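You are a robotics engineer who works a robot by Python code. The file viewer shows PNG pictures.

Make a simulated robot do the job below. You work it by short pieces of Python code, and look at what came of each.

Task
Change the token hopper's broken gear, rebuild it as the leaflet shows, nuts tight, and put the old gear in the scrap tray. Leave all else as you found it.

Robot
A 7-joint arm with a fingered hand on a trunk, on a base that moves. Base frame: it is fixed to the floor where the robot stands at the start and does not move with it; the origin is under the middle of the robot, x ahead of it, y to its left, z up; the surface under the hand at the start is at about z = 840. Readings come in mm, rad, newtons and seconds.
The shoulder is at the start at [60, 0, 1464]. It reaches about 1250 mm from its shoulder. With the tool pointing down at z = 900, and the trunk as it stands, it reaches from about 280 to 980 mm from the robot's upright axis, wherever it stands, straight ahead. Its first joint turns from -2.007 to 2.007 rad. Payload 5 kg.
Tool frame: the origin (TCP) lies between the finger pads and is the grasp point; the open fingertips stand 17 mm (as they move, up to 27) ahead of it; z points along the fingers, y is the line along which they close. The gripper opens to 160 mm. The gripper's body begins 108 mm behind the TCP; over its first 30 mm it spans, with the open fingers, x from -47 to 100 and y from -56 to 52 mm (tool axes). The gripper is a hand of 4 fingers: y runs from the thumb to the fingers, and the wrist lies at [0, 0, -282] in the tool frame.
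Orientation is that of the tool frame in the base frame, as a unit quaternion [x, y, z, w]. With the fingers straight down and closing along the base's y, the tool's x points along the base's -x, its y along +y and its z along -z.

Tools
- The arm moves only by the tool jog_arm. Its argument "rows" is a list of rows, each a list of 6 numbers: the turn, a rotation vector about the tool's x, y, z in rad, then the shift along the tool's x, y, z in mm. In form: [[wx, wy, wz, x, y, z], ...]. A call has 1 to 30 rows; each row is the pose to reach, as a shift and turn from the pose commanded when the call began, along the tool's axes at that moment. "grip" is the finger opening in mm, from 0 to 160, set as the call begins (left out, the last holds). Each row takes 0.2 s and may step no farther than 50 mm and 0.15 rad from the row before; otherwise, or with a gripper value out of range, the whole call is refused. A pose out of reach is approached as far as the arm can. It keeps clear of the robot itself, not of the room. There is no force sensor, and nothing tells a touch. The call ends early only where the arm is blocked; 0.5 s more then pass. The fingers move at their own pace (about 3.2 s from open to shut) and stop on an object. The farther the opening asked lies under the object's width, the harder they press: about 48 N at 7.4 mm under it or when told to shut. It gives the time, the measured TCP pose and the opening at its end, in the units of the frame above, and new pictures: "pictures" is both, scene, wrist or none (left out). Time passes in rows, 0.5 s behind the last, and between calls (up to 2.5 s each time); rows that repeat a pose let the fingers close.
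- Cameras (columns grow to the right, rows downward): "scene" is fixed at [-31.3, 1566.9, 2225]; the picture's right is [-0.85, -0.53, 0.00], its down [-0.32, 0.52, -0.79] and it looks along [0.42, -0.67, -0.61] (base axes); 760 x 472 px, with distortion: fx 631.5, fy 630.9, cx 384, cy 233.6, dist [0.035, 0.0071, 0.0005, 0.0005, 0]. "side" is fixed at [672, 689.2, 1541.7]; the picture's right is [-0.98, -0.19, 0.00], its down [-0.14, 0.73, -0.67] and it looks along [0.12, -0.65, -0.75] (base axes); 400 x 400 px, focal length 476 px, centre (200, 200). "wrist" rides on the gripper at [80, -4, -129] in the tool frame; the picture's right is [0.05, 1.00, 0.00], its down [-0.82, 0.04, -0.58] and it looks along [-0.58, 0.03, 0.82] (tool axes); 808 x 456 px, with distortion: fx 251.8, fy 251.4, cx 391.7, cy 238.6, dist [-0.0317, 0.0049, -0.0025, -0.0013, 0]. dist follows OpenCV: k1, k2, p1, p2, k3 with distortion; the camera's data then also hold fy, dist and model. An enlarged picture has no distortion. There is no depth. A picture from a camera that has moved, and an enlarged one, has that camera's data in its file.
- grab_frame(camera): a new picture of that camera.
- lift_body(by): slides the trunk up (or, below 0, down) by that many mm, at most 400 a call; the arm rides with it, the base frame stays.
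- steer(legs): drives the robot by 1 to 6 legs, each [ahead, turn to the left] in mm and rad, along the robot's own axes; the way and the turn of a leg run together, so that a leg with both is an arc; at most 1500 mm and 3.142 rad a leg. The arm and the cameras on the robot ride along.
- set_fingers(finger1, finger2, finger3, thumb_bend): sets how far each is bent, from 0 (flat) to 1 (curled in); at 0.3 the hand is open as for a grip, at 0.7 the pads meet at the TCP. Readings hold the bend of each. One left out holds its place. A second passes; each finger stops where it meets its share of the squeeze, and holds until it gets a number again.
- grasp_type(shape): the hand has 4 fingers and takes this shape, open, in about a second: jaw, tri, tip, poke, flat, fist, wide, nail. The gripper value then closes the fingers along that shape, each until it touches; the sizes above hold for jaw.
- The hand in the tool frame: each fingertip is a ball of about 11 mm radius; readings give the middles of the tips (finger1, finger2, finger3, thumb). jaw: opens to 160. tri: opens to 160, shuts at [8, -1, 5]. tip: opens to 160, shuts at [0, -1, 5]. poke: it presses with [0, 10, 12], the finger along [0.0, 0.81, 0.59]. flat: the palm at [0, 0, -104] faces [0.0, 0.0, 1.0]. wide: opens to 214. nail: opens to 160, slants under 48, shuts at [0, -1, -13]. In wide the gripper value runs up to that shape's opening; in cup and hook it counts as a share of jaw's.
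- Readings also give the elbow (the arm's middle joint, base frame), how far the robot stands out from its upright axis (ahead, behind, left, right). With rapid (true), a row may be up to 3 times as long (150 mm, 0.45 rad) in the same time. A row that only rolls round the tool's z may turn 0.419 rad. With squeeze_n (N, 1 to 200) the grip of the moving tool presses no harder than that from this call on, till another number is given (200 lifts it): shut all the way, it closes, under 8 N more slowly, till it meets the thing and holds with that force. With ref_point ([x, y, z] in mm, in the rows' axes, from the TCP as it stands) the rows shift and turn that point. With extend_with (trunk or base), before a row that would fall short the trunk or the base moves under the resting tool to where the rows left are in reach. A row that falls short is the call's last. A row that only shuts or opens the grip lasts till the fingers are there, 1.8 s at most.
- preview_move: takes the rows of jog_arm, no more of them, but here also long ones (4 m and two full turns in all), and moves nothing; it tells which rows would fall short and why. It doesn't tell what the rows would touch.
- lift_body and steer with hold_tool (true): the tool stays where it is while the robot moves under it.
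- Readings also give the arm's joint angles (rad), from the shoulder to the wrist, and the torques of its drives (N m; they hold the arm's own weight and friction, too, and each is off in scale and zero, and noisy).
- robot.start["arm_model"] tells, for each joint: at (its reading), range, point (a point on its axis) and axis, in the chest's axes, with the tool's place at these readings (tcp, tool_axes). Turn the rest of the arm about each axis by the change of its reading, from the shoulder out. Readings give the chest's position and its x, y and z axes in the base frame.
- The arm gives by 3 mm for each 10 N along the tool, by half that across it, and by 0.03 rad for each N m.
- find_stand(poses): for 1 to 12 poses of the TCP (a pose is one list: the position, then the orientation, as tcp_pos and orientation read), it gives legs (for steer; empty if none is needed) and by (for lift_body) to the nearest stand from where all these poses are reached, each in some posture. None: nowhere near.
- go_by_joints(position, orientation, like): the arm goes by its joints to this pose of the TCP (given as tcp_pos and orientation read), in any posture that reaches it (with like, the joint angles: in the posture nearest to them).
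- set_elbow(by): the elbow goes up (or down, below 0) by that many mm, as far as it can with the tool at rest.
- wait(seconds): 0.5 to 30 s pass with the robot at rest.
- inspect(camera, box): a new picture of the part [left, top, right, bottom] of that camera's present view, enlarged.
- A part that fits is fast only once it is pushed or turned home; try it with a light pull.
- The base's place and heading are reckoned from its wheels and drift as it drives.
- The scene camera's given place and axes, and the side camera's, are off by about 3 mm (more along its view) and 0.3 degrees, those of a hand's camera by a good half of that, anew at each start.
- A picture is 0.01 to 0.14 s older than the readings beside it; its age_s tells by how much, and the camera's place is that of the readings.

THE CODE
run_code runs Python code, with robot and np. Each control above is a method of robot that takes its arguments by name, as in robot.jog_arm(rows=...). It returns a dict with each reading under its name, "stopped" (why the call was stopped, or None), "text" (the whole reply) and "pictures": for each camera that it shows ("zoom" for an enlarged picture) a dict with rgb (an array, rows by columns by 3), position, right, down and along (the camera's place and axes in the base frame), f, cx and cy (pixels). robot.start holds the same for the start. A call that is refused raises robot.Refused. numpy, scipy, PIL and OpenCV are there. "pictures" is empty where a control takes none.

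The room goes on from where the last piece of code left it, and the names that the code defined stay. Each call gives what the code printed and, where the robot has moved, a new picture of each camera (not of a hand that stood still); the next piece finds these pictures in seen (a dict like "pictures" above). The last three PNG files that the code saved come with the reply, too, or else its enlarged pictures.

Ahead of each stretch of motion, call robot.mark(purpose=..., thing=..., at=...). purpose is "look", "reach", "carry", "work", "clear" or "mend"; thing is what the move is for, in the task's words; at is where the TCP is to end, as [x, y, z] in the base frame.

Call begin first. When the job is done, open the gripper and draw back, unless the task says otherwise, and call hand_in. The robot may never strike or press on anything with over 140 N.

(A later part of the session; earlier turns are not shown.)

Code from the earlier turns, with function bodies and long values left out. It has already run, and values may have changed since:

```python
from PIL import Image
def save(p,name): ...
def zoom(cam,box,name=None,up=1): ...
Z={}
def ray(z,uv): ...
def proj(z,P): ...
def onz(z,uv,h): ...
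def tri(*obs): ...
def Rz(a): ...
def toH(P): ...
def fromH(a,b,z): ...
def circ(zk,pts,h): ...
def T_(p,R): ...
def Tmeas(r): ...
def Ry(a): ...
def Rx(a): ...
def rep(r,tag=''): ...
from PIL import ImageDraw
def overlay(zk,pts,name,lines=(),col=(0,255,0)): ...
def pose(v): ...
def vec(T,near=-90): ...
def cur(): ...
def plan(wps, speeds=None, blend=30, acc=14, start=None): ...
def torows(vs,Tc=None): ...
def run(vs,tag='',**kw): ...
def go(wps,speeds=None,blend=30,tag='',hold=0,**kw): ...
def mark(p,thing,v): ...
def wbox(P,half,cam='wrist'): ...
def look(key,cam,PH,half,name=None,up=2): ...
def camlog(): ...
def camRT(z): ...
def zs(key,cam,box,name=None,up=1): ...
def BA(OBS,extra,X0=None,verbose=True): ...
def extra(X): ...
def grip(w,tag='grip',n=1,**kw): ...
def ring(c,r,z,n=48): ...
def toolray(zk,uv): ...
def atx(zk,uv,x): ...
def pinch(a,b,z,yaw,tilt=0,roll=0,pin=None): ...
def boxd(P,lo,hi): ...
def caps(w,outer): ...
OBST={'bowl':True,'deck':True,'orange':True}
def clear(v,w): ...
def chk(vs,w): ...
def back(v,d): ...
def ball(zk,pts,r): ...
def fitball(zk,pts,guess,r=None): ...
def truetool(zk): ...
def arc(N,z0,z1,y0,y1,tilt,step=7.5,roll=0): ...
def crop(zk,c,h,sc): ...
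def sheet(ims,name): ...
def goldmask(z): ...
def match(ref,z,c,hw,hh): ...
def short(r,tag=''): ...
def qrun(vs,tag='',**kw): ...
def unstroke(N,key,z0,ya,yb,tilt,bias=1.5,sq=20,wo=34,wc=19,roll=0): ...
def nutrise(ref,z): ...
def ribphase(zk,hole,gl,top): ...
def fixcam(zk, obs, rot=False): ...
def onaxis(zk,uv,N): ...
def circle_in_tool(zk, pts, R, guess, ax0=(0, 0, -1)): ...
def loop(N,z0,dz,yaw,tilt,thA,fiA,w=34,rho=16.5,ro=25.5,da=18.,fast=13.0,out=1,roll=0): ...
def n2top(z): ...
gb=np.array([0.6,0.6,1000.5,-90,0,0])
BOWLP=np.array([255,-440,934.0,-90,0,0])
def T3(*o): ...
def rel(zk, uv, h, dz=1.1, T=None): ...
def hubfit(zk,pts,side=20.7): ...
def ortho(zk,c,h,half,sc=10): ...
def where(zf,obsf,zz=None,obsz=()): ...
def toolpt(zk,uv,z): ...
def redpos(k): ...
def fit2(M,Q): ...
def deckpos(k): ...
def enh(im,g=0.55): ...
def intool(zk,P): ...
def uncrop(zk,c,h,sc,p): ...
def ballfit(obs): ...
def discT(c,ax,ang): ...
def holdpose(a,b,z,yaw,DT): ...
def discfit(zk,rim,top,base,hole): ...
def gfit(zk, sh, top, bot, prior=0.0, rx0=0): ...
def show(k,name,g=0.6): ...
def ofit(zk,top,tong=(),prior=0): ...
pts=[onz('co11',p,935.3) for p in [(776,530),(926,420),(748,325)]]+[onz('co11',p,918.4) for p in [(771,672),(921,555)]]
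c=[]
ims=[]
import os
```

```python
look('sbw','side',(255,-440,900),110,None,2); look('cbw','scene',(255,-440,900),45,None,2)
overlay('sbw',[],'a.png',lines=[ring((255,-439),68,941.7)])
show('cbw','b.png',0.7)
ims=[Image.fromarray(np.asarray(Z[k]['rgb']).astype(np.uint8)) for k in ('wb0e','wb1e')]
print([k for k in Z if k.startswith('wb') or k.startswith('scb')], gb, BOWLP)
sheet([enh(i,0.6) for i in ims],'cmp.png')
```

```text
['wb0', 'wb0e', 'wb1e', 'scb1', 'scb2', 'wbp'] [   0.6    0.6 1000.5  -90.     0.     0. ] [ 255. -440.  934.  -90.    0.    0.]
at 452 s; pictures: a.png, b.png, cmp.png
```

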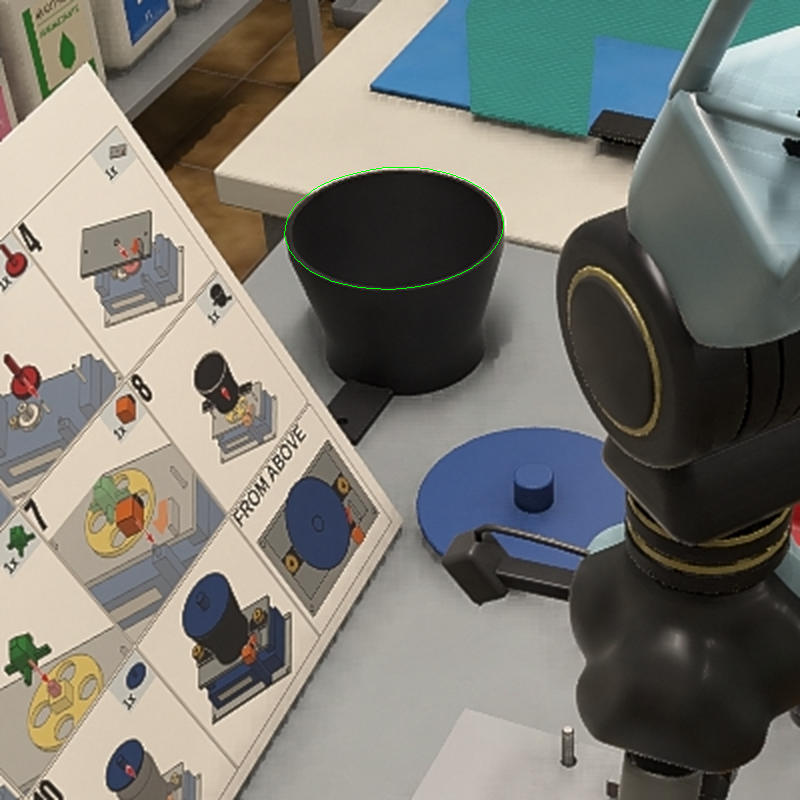

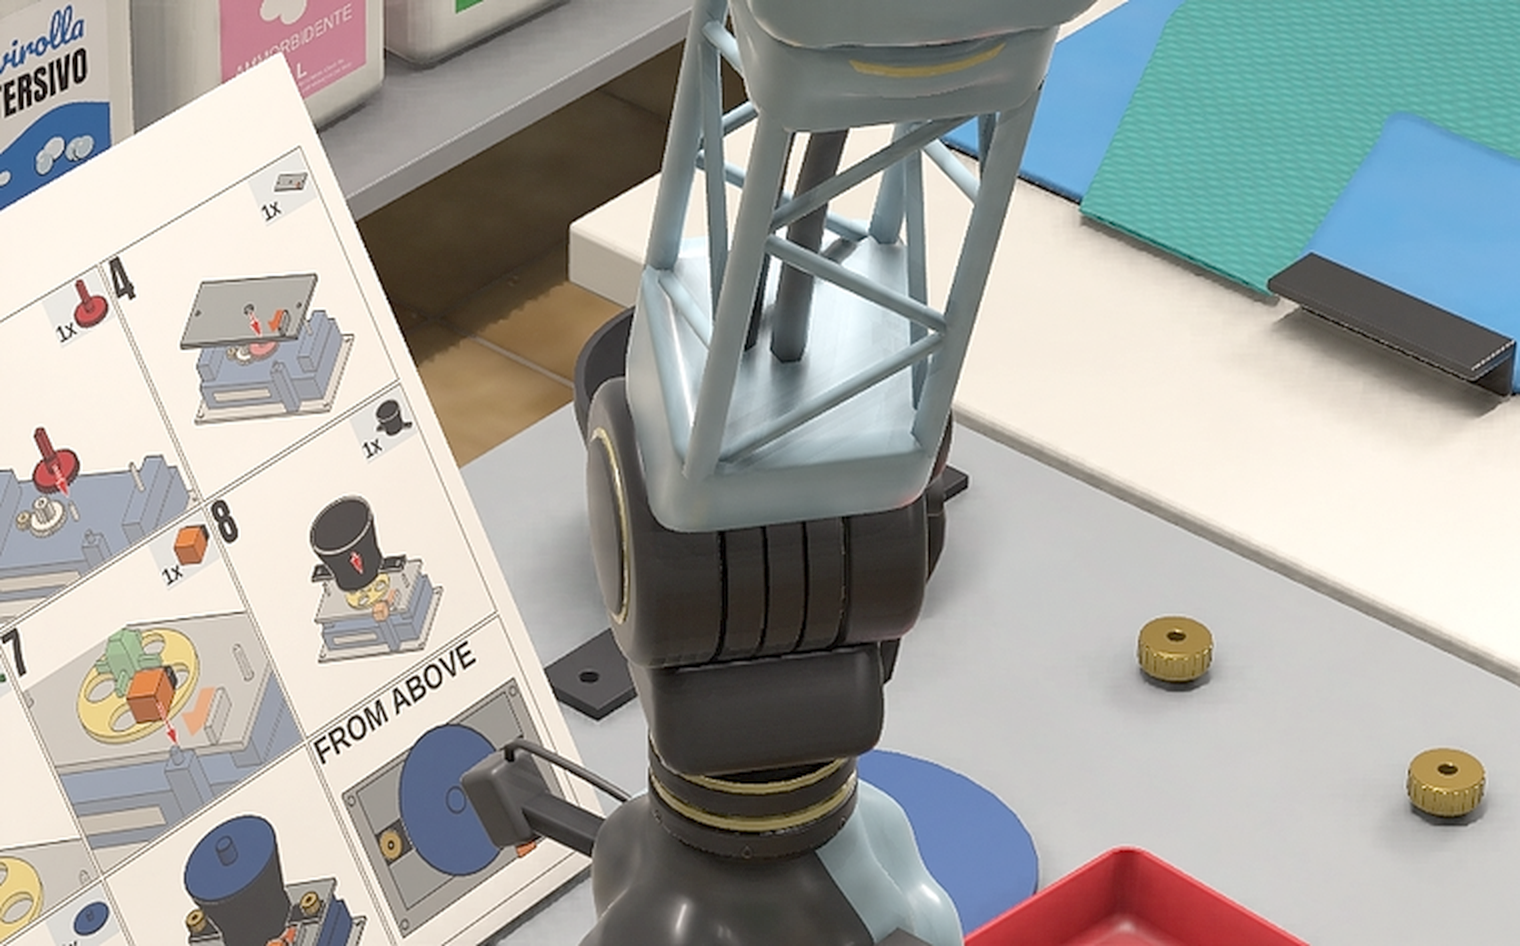

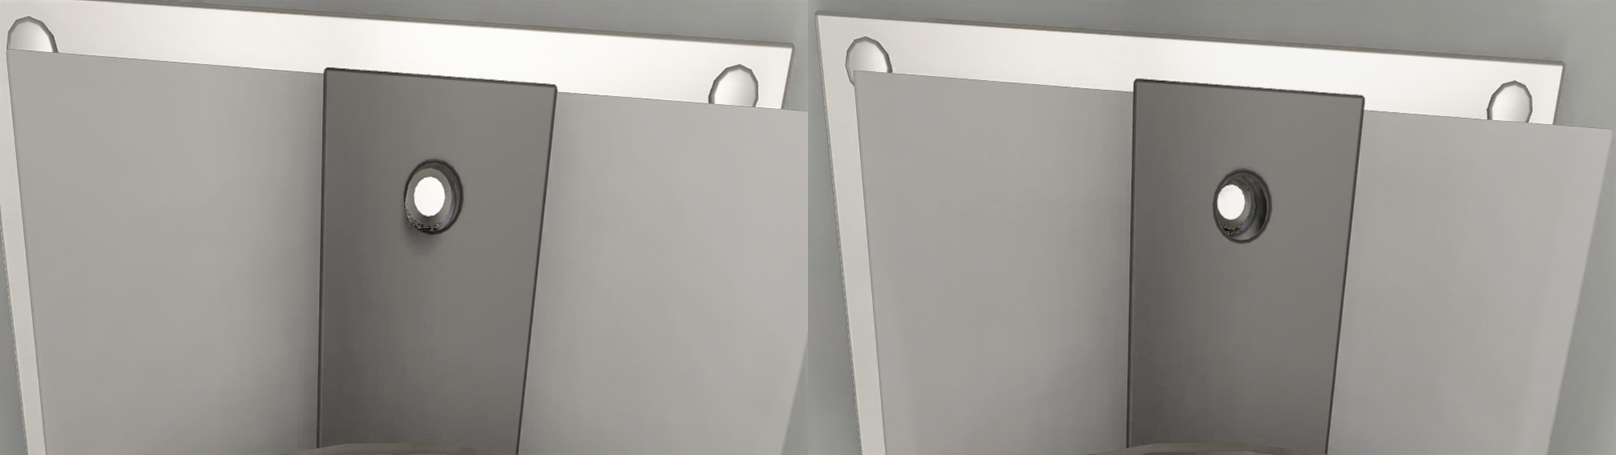

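```python
c=cur(); c1=c+[0,0,2.0,0,0,0]
BH=np.array([254.6,-439.3,986,-90,0,0])
vs=plan([c1+[0,0,50,0,0,0],(70,-330,1020,-120,0,0),BH+[0,0,22,0,0,0],BH],[20,46,46,20],blend=[20,70,12],start=c1)
OBST['orange']=True
chk(vs[3:],160); chk(vs[3:],60)
print(robot.preview_move(rows=torows(vs))['text'][:100])
mark('clear','orange block',c1+[0,0,50,0,0,0])
run([c+[0,0,1,0,0,0],c+[0,0,1.7,0,0,0],c1],'o-release',grip=33)
run(vs[:4],'o-clear')
mark('reach','bowl',BOWLP)
run(vs[4:],'b-over',grip=160)
r=robot.grasp_type(shape='jaw'); rep(r,'jaw')
look('co12','scene',(-40,-30,930),22,None,2); show('co12','a.png',0.8)
zs('wb2','wrist',[0,0,808,456],None,2)
overlay('wb2',[],'b.png',lines=[ring((255,-439),68,941.7)])
```

```text
14 rows; clearance bowl,deck,orange,rib,leaflet,table,boxes [1009.    56.8   39.6   54.8   83.4  118.    30. ] [ 0  0  1  2 13 13 13]
14 rows; clearance bowl,deck,orange,rib,leaflet,table,boxes [1009.    57.7   35.7   49.1   83.4  118.    27. ] [ 0  0  0  0 13 13 13]
every row is in reach
fingertips at the last pose, as now bent (base frame): [[1058.0, -212.0, 982.0
[o-release] t=453.5 H=[-68.41 -54.27 934.6 ] dpH=[0.89 0.58 0.3 ] drH(mrad)=[-1.88 -0.52  0.32] w=30.5 stop=None
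    tips [[29.8, 95.1, 5.4], [-0.5, 23.9, 6.2], [-29.9, 94.6, 4.8], [-0.3, -28.1, 4.2]] 
    q [-0.941, 1.208, -0.565, 2.009, 1.548, 0.508, 0.906] tau [1.32, -37.9, -12.47, -1.25, 0.32, -0.11, 0.78] chest z 1473.2
[o-clear] t=454.8 H=[-48.43 -99.55 991.1 ] dpH=[-0.78 -1.94  1.25] drH(mrad)=[ 2.47 -1.81 -2.78] w=33.5 stop=None
    tips [[29.8, 125.0, -15.0], [0.0, 27.6, 5.3], [-30.2, 125.2, -14.8], [-0.2, -28.9, 3.2]] 
    q [-0.895, 1.11, -0.63, 2.087, 1.492, 0.541, 0.681] tau [1.62, -35.79, -12.88, -1.93, 0.51, -0.29, 0.79] chest z 1471.7
[b-over] t=457.8 H=[ 255.42 -439.72  986.8 ] dpH=[ 0.82 -0.42  0.8 ] drH(mrad)=[-0.26  2.82 -2.49] w=159.3 stop=None
    tips [[29.8, 125.0, -15.0], [-0.1, 89.8, 6.1], [-30.2, 125.2, -14.8], [-0.4, -93.1, 4.1]] 
    q [-0.169, 1.339, -0.766, 1.407, 1.101, 0.859, -0.771] tau [1.28, -46.74, -16.1, -6.73, 0.55, -0.12, 0.73] chest z 1471.3
[jaw] t=458.7 H=[ 255.42 -439.72  987.  ] dpH=[ 0.82 -0.42  1.  ] drH(mrad)=[-1.28 -1.54 -5.31] w=159.2 stop=None
    tips [[30.0, 91.1, 6.0], [-0.1, 89.8, 6.1], [-30.2, 92.0, 6.4], [-0.4, -93.1, 4.1]] 
    q [-0.171, 1.339, -0.766, 1.41, 1.103, 0.857, -0.773] tau [1.43, -46.55, -16.18, -6.51, 0.51, -0.16, 0.77] chest z 1471.3
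at 459 s; pictures: scene, wrist, side, a.png, b.png
```

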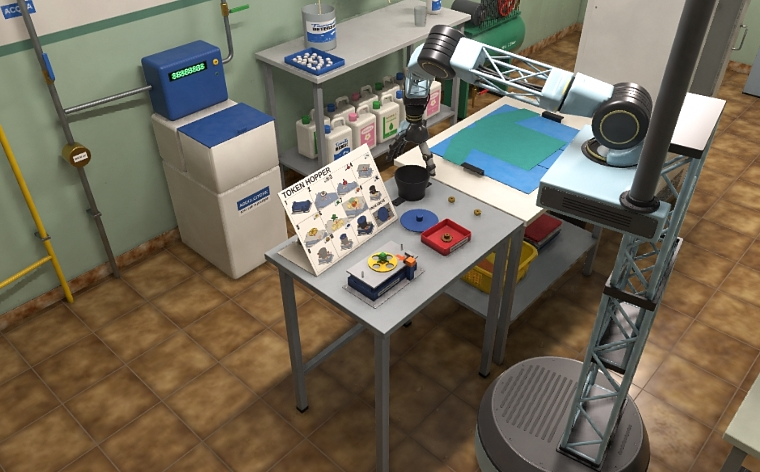

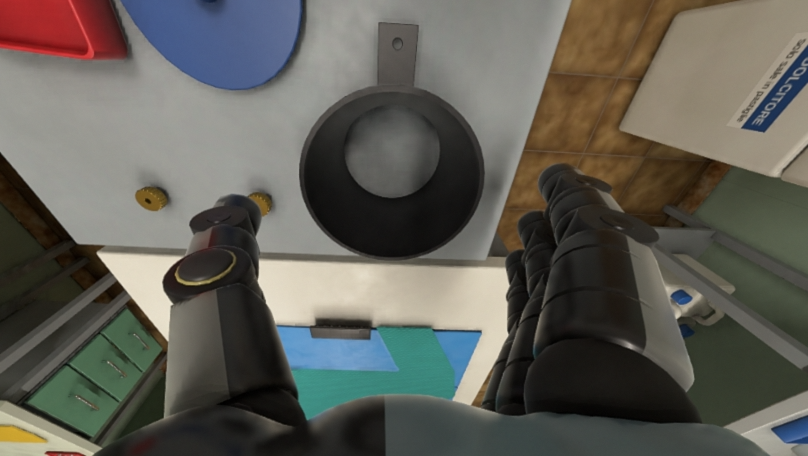

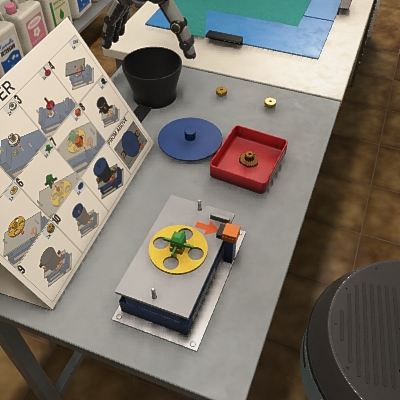

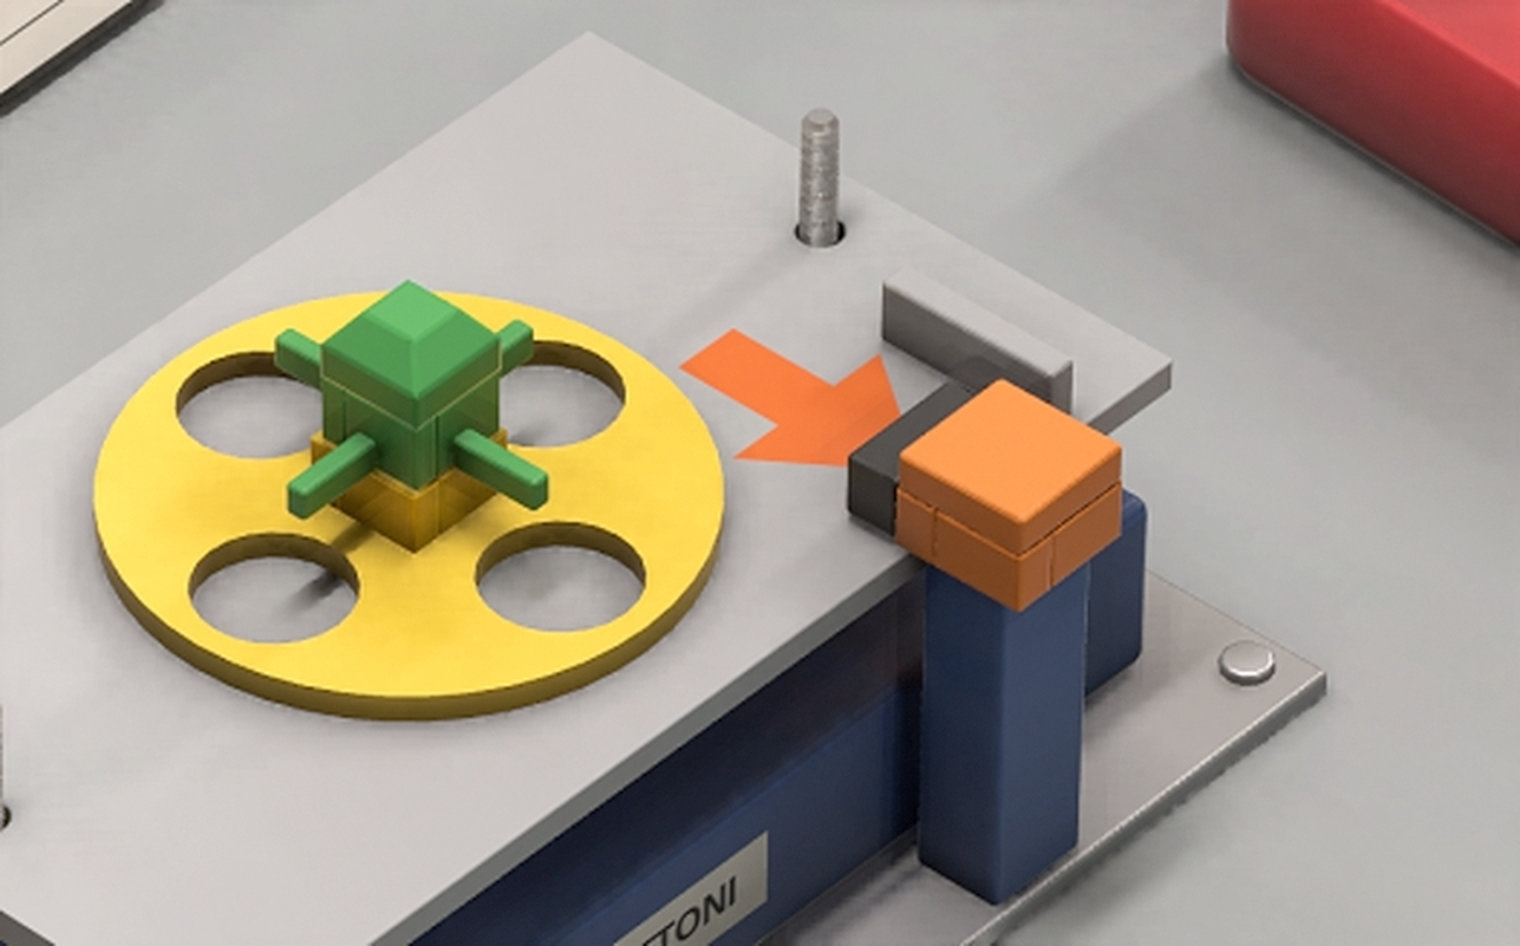

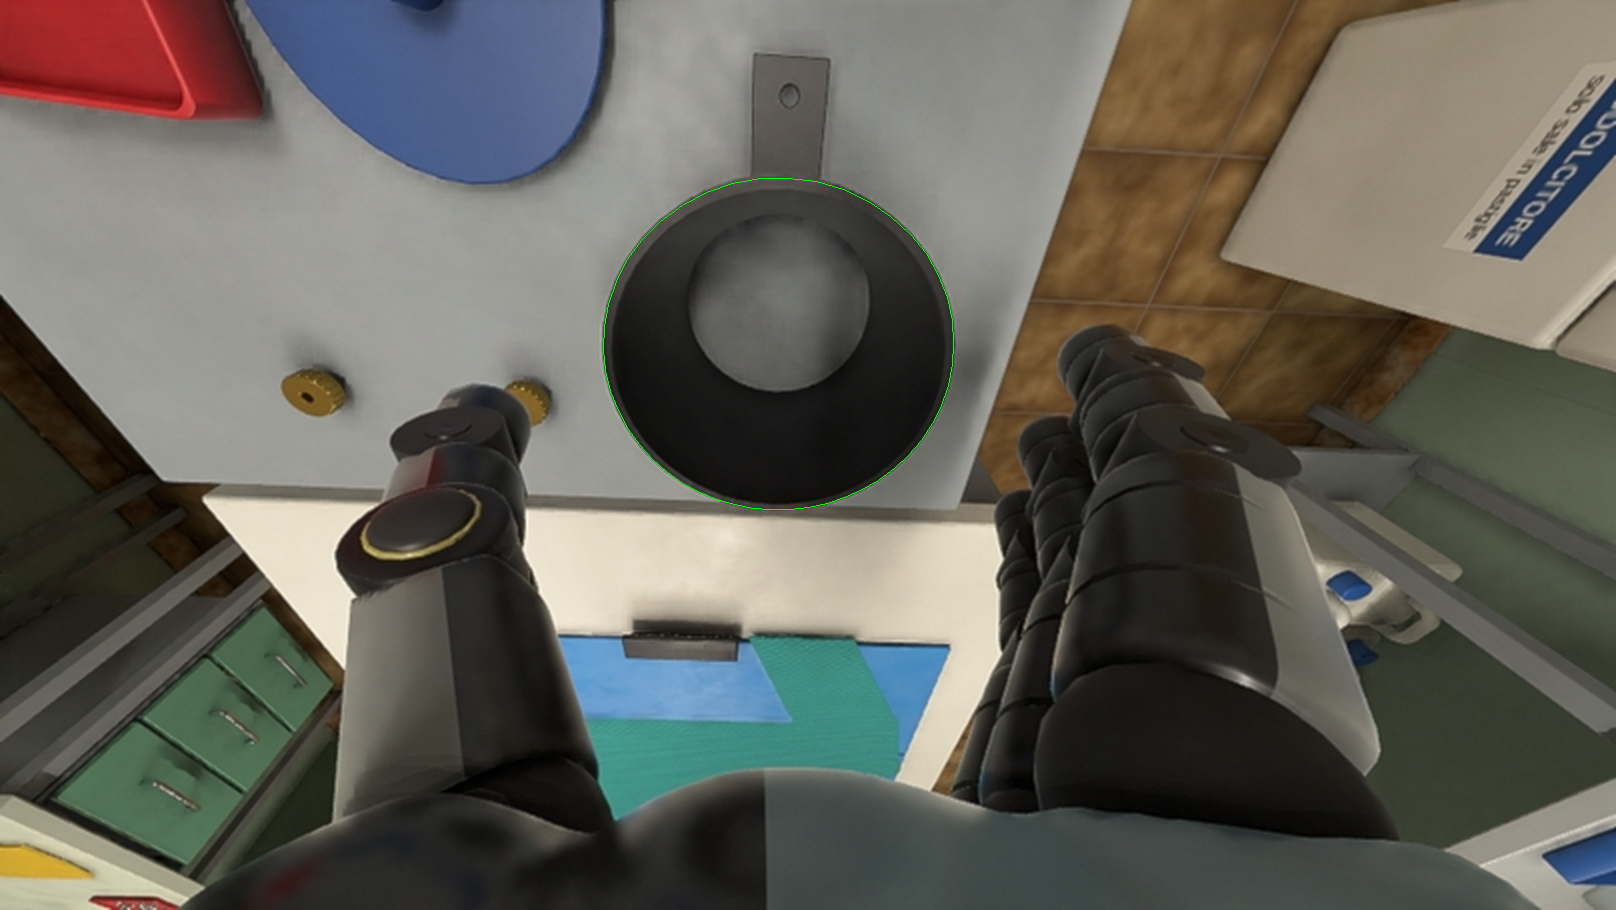

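```python
look('cn1','scene',(105.3,-497.5,862),8,None,2); look('cn2','scene',(-15.8,-496.3,862),8,None,2); look('clid','scene',(114,-319,870),22,None,2)
look('wn2p','wrist',(-15.8,-496.3,862),20,None,2)
BG=np.array([254.8,-439.8,934.2,-90,0,0])
go([BG],[18],tag='b-down',grip=154)
run([BG]*4,'b-grip',grip=115,squeeze_n=22)
EB=[310,0,480,96]
zs('wb3e','wrist',EB,None,2)
BI=np.array([0.9,0.6,1000.5,-90,0,0])
mark('carry','bowl',BI)
vs=plan([BG+[0,0,75,0,0,0],(90,-330,1065,-90,0,0),BI+[0,-20,58,0,0,0],BI+[0,0,54,0,0,0],BI+[0,0,28,0,0,0]],[30,42,42,20,9],blend=[45,80,14,8],acc=11)
print(np.round(vs,0)[:,:3].tolist())
```

```text
[b-down] t=460.0 H=[ 255.34 -439.33  933.8 ] dpH=[ 0.54  0.47 -0.4 ] drH(mrad)=[-3.08  2.55 -5.31] w=154.1 stop=None
    tips [[30.8, 87.1, 7.5], [-0.3, 86.8, 6.1], [-29.6, 86.9, 7.0], [-0.4, -87.9, 4.9]] 
    q [-0.147, 1.415, -0.735, 1.354, 1.133, 0.819, -0.775] tau [1.57, -46.42, -15.1, -6.27, 0.56, -0.07, 0.76] chest z 1471.9
[b-grip] t=461.8 H=[ 255.6  -439.08  933.7 ] dpH=[ 0.8   0.72 -0.5 ] drH(mrad)=[-1.54  1.28 -5.31] w=125.4 stop=None
    tips [[30.7, 70.4, 8.0], [0.4, 75.1, 5.9], [-29.3, 67.8, 7.2], [0.2, -76.6, 4.9]] 
    q [-0.145, 1.415, -0.735, 1.353, 1.133, 0.82, -0.775] tau [1.44, -47.6, -15.47, -5.96, 0.56, -0.15, 0.71] chest z 1471.9
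[[255.0, -440.0, 944.0], [255.0, -440.0, 964.0], [251.0, -437.0, 993.0], [228.0, -422.0, 1017.0], [195.0, -400.0, 1029.0], [162.0, -378.0, 1041.0], [130.0, -354.0, 1051.0], [102.0, -324.0, 1059.0], [81.0, -288.0, 1063.0], [67.0, -249.0, 1063.0], [55.0, -209.0, 1062.0], [44.0, -169.0, 1062.0], [32.0, -129.0, 1061.0], [21.0, -89.0, 1060.0], [10.0, -51.0, 1059.0], [2.0, -21.0, 1058.0], [1.0, -2.0, 1054.0], [1.0, 1.0, 1044.0], [1.0, 1.0, 1035.0], [1.0, 1.0, 1028.0]]
at 462 s; pictures: scene, wrist, side, 751_zoom.png, 753_zoom.png, 756_zoom.png
```

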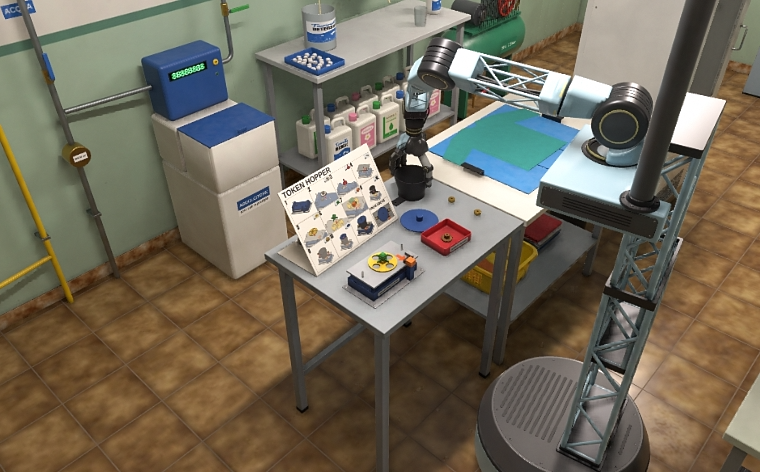

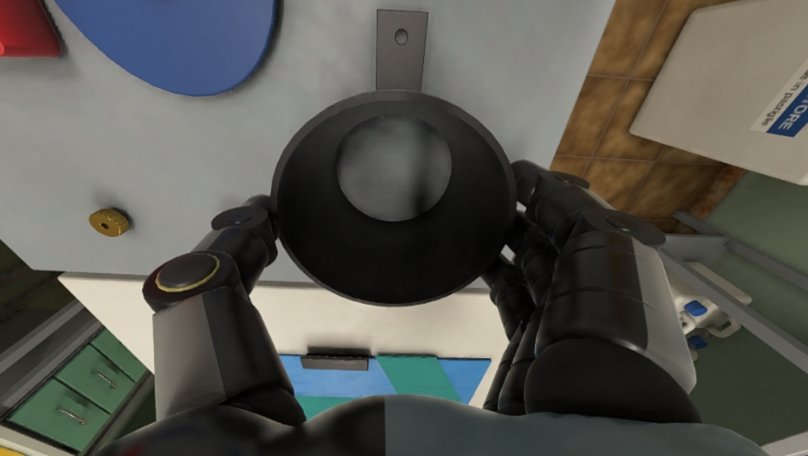

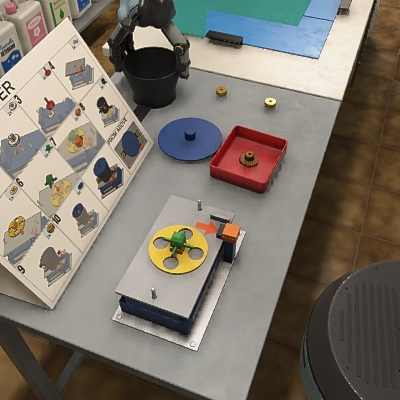

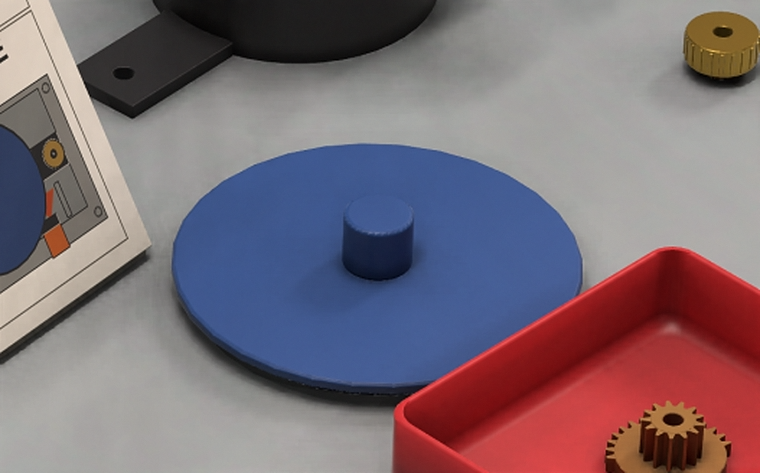

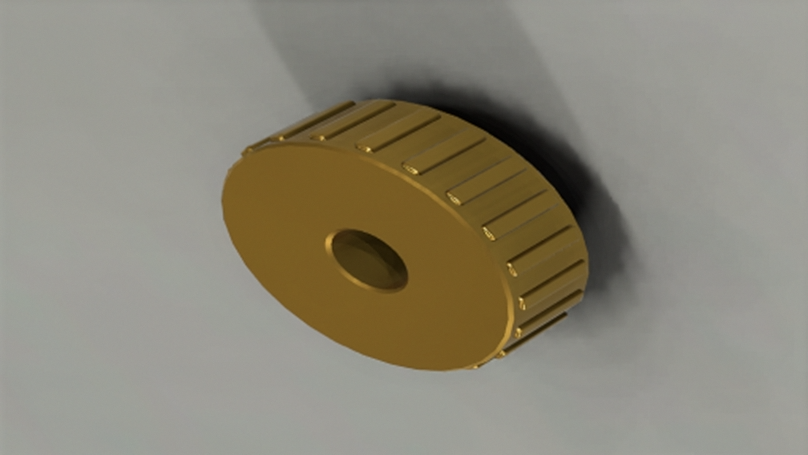

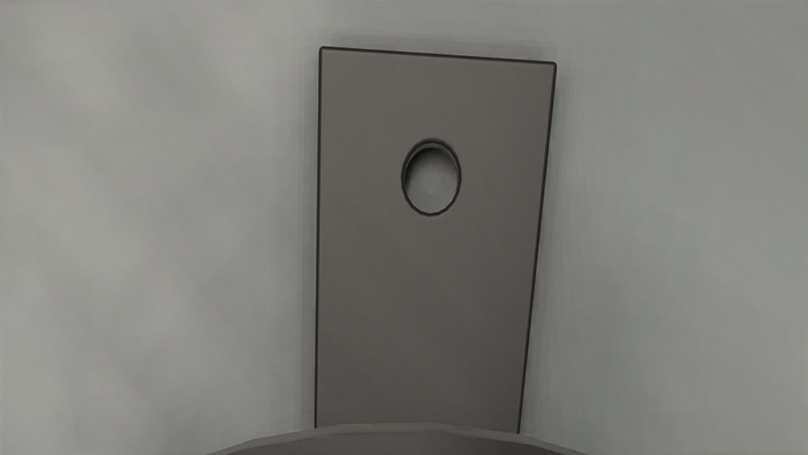

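```python
run(vs,'b-carry')
zs('wb4e','wrist',EB,None,2); show('wb4e','a.png',0.7)
print(match(Z['wb3e'],Z['wb4e'],(437,80),130,50))
look('cb4','scene',(1.7,0.85,940),32,None,2); show('cb4','b.png',0.6)
look('sb4','side',(1.8,92.8,942),34,None,2); show('sb4','c.png',0.6)
```

```text
[b-carry] t=466.3 H=[   0.82   -0.14 1030.2 ] dpH=[-0.08 -0.74  1.7 ] drH(mrad)=[2.29 5.9  3.14] w=124.0 stop=None
    tips [[30.2, 69.5, 7.1], [0.4, 75.1, 5.9], [-29.3, 67.8, 7.2], [0.2, -76.6, 4.9]] 
    q [-0.955, 1.093, -0.672, 1.878, 1.183, 0.646, -0.312] tau [2.06, -40.81, -14.05, -5.19, 0.54, -0.21, 0.72] chest z 1471.9
(array([-260.,   39.]), 0.6757948398590088)
at 466 s; pictures: scene, wrist, side, a.png, b.png, c.png
```

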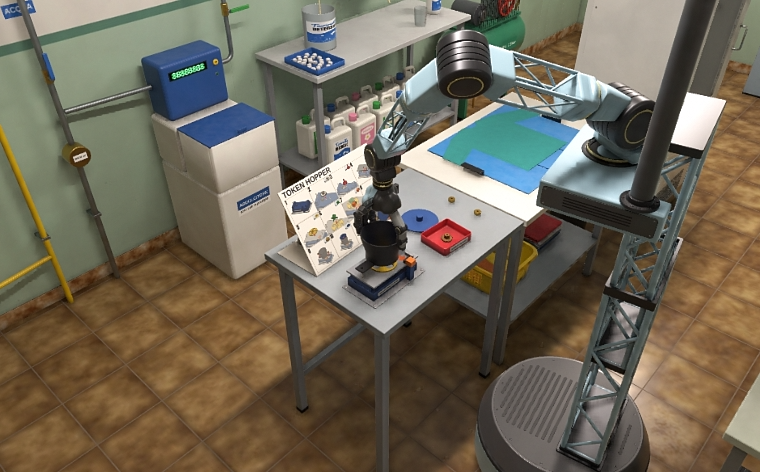

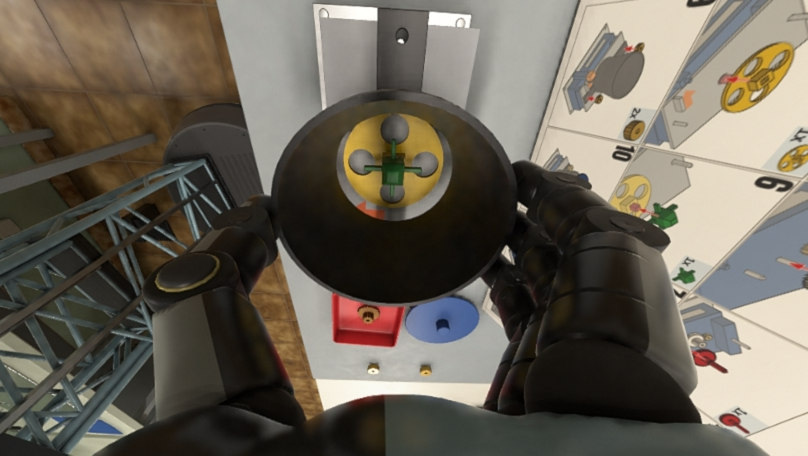

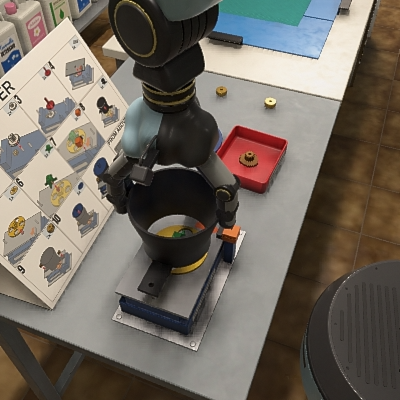

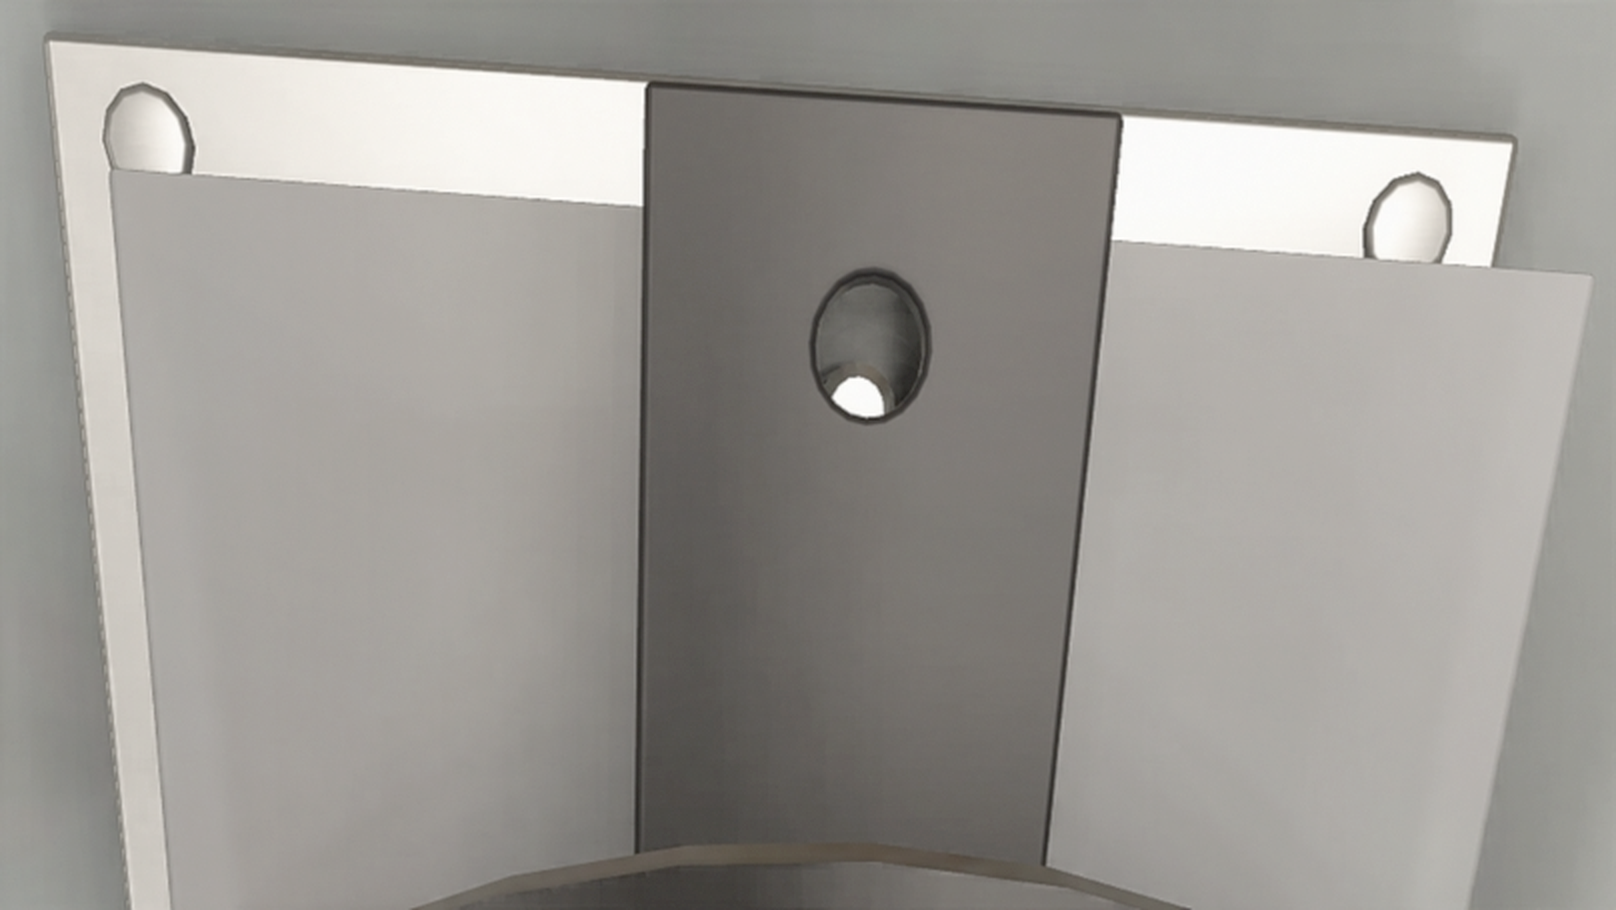

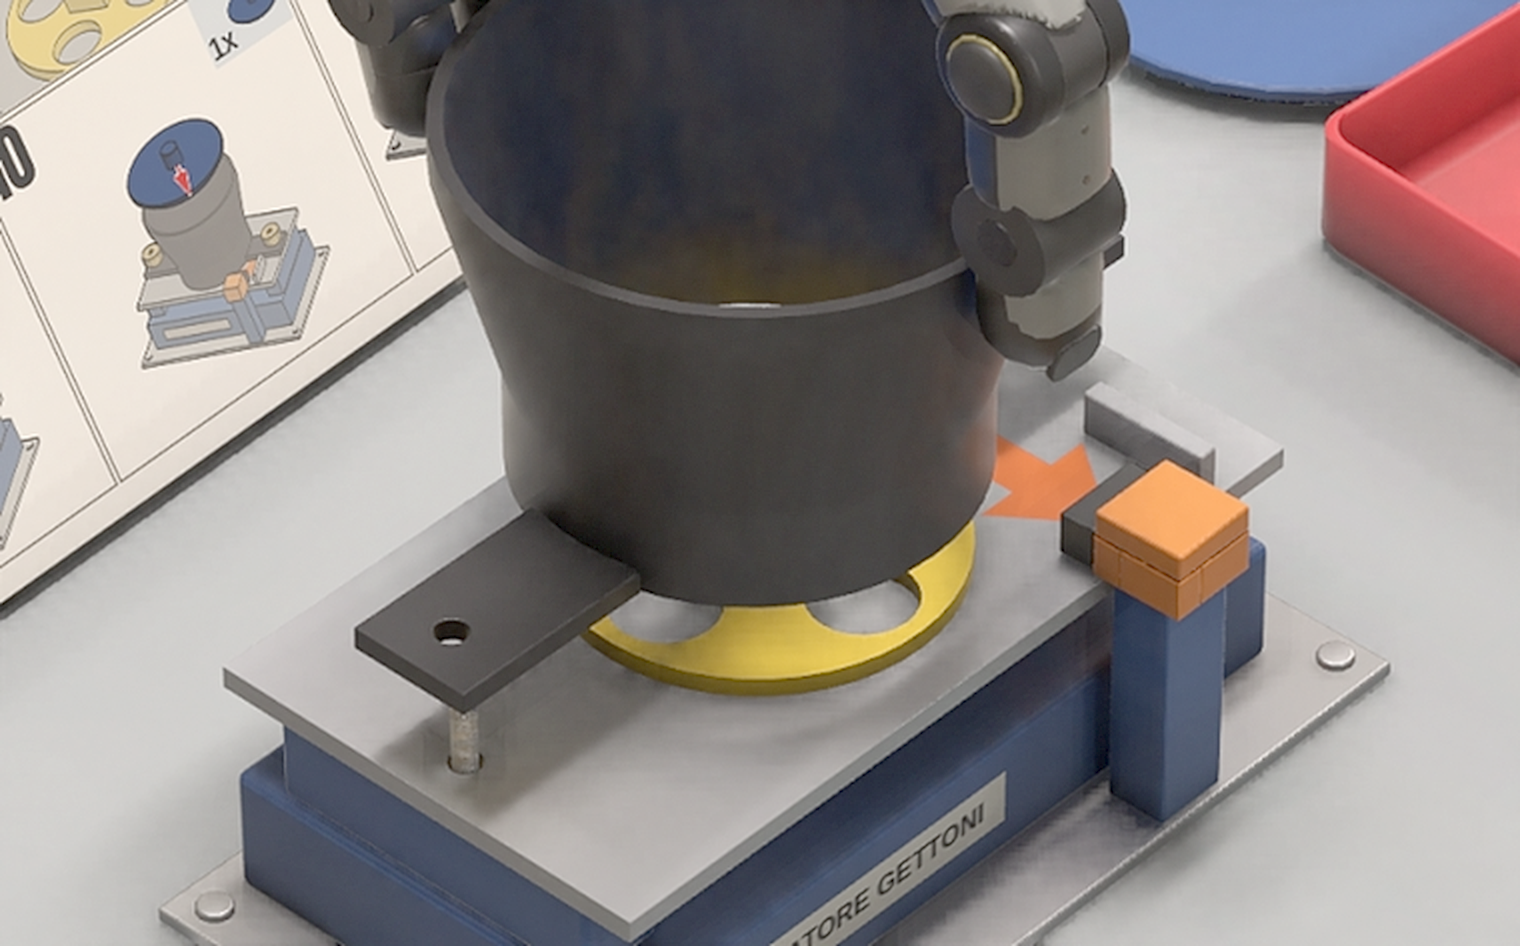

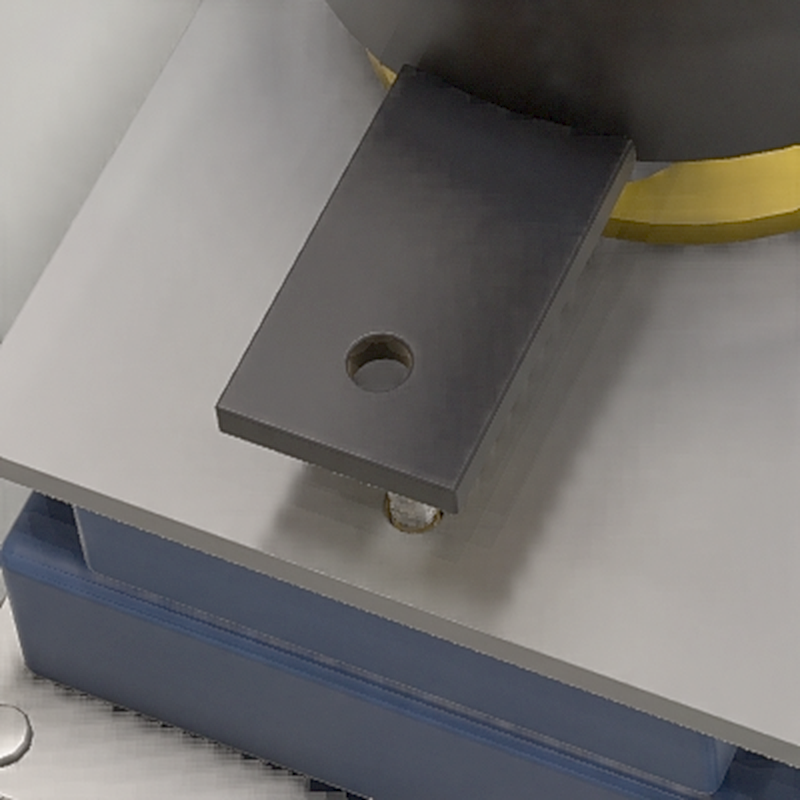

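```python
zs('wb4','wrist',[250,70,540,320],None,2); show('wb4','a.png',0.55)
print('hole',T3(('cb4',(451,631)),('sb4',(379,362))),T3(('cb4',(451,631)),('wb4e',(870,346))))
print('-a',T3(('cb4',(463,694)),('sb4',(456,488))),T3(('cb4',(463,694)),('wb4e',(648,82))))
print('+a',T3(('cb4',(356,627)),('sb4',(217,408))),T3(('cb4',(356,627)),('wb4e',(1123,115))))
print('stud by wrist',toH(onz('wb4e',(857,410),939.4)),'hole by wrist',toH(onz('wb4e',(870,346),951.5)))
for k,E in (('sb4',[((404,66),(217,408)),((632,140),(456,488))]),('wb4e',[((636,850),(645,90)),((1046,862),(1123,120))]),('cb4',[((527,509),(356,627)),((638,575),(463,694))])):
    for p,q in E:
        d=toH(onz(k,q,951.5))-toH(onz(k,p,951.5)); print(k,round(np.degrees(np.arctan2(d[1],d[0]))-90,2),end='; ')
print()
for k,E in (('wb4e',[((168,905),(112,170)),((1472,905),(1592,277))]),):
    for p,q in E:
        d=toH(onz(k,q,917.3))-toH(onz(k,p,917.3)); print('deck',round(np.degrees(np.arctan2(d[1],d[0]))-90,2),end='; ')
look('cb4b','scene',(1.8,-91,950),10,None,2); show('cb4b','b.png',0.6)
look('sb4b','side',(1.8,-91,950),34,None,2); show('sb4b','c.png',0.6)
```

```text
hole (array([  2.3,  95.5, 954.8]), np.float64(0.1)) (array([  1.8,  95.8, 955.3]), np.float64(0.1))
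-a (array([-13.7, 108.1, 955. ]), np.float64(0.1)) (array([-14. , 108.5, 955.3]), np.float64(0.0))
+a (array([ 17.5, 108.5, 955.2]), np.float64(0.2)) (array([ 17.5, 108.5, 955.3]), np.float64(0.2))
stud by wrist [  1.49  93.16 939.4 ] hole by wrist [  1.87  96.06 951.5 ]
sb4 0.08; sb4 0.23; wb4e 0.32; wb4e 0.14; cb4 0.27; cb4 -0.7; 
deck -0.64; deck 0.61;
at 466 s; pictures: a.png, b.png, c.png
```

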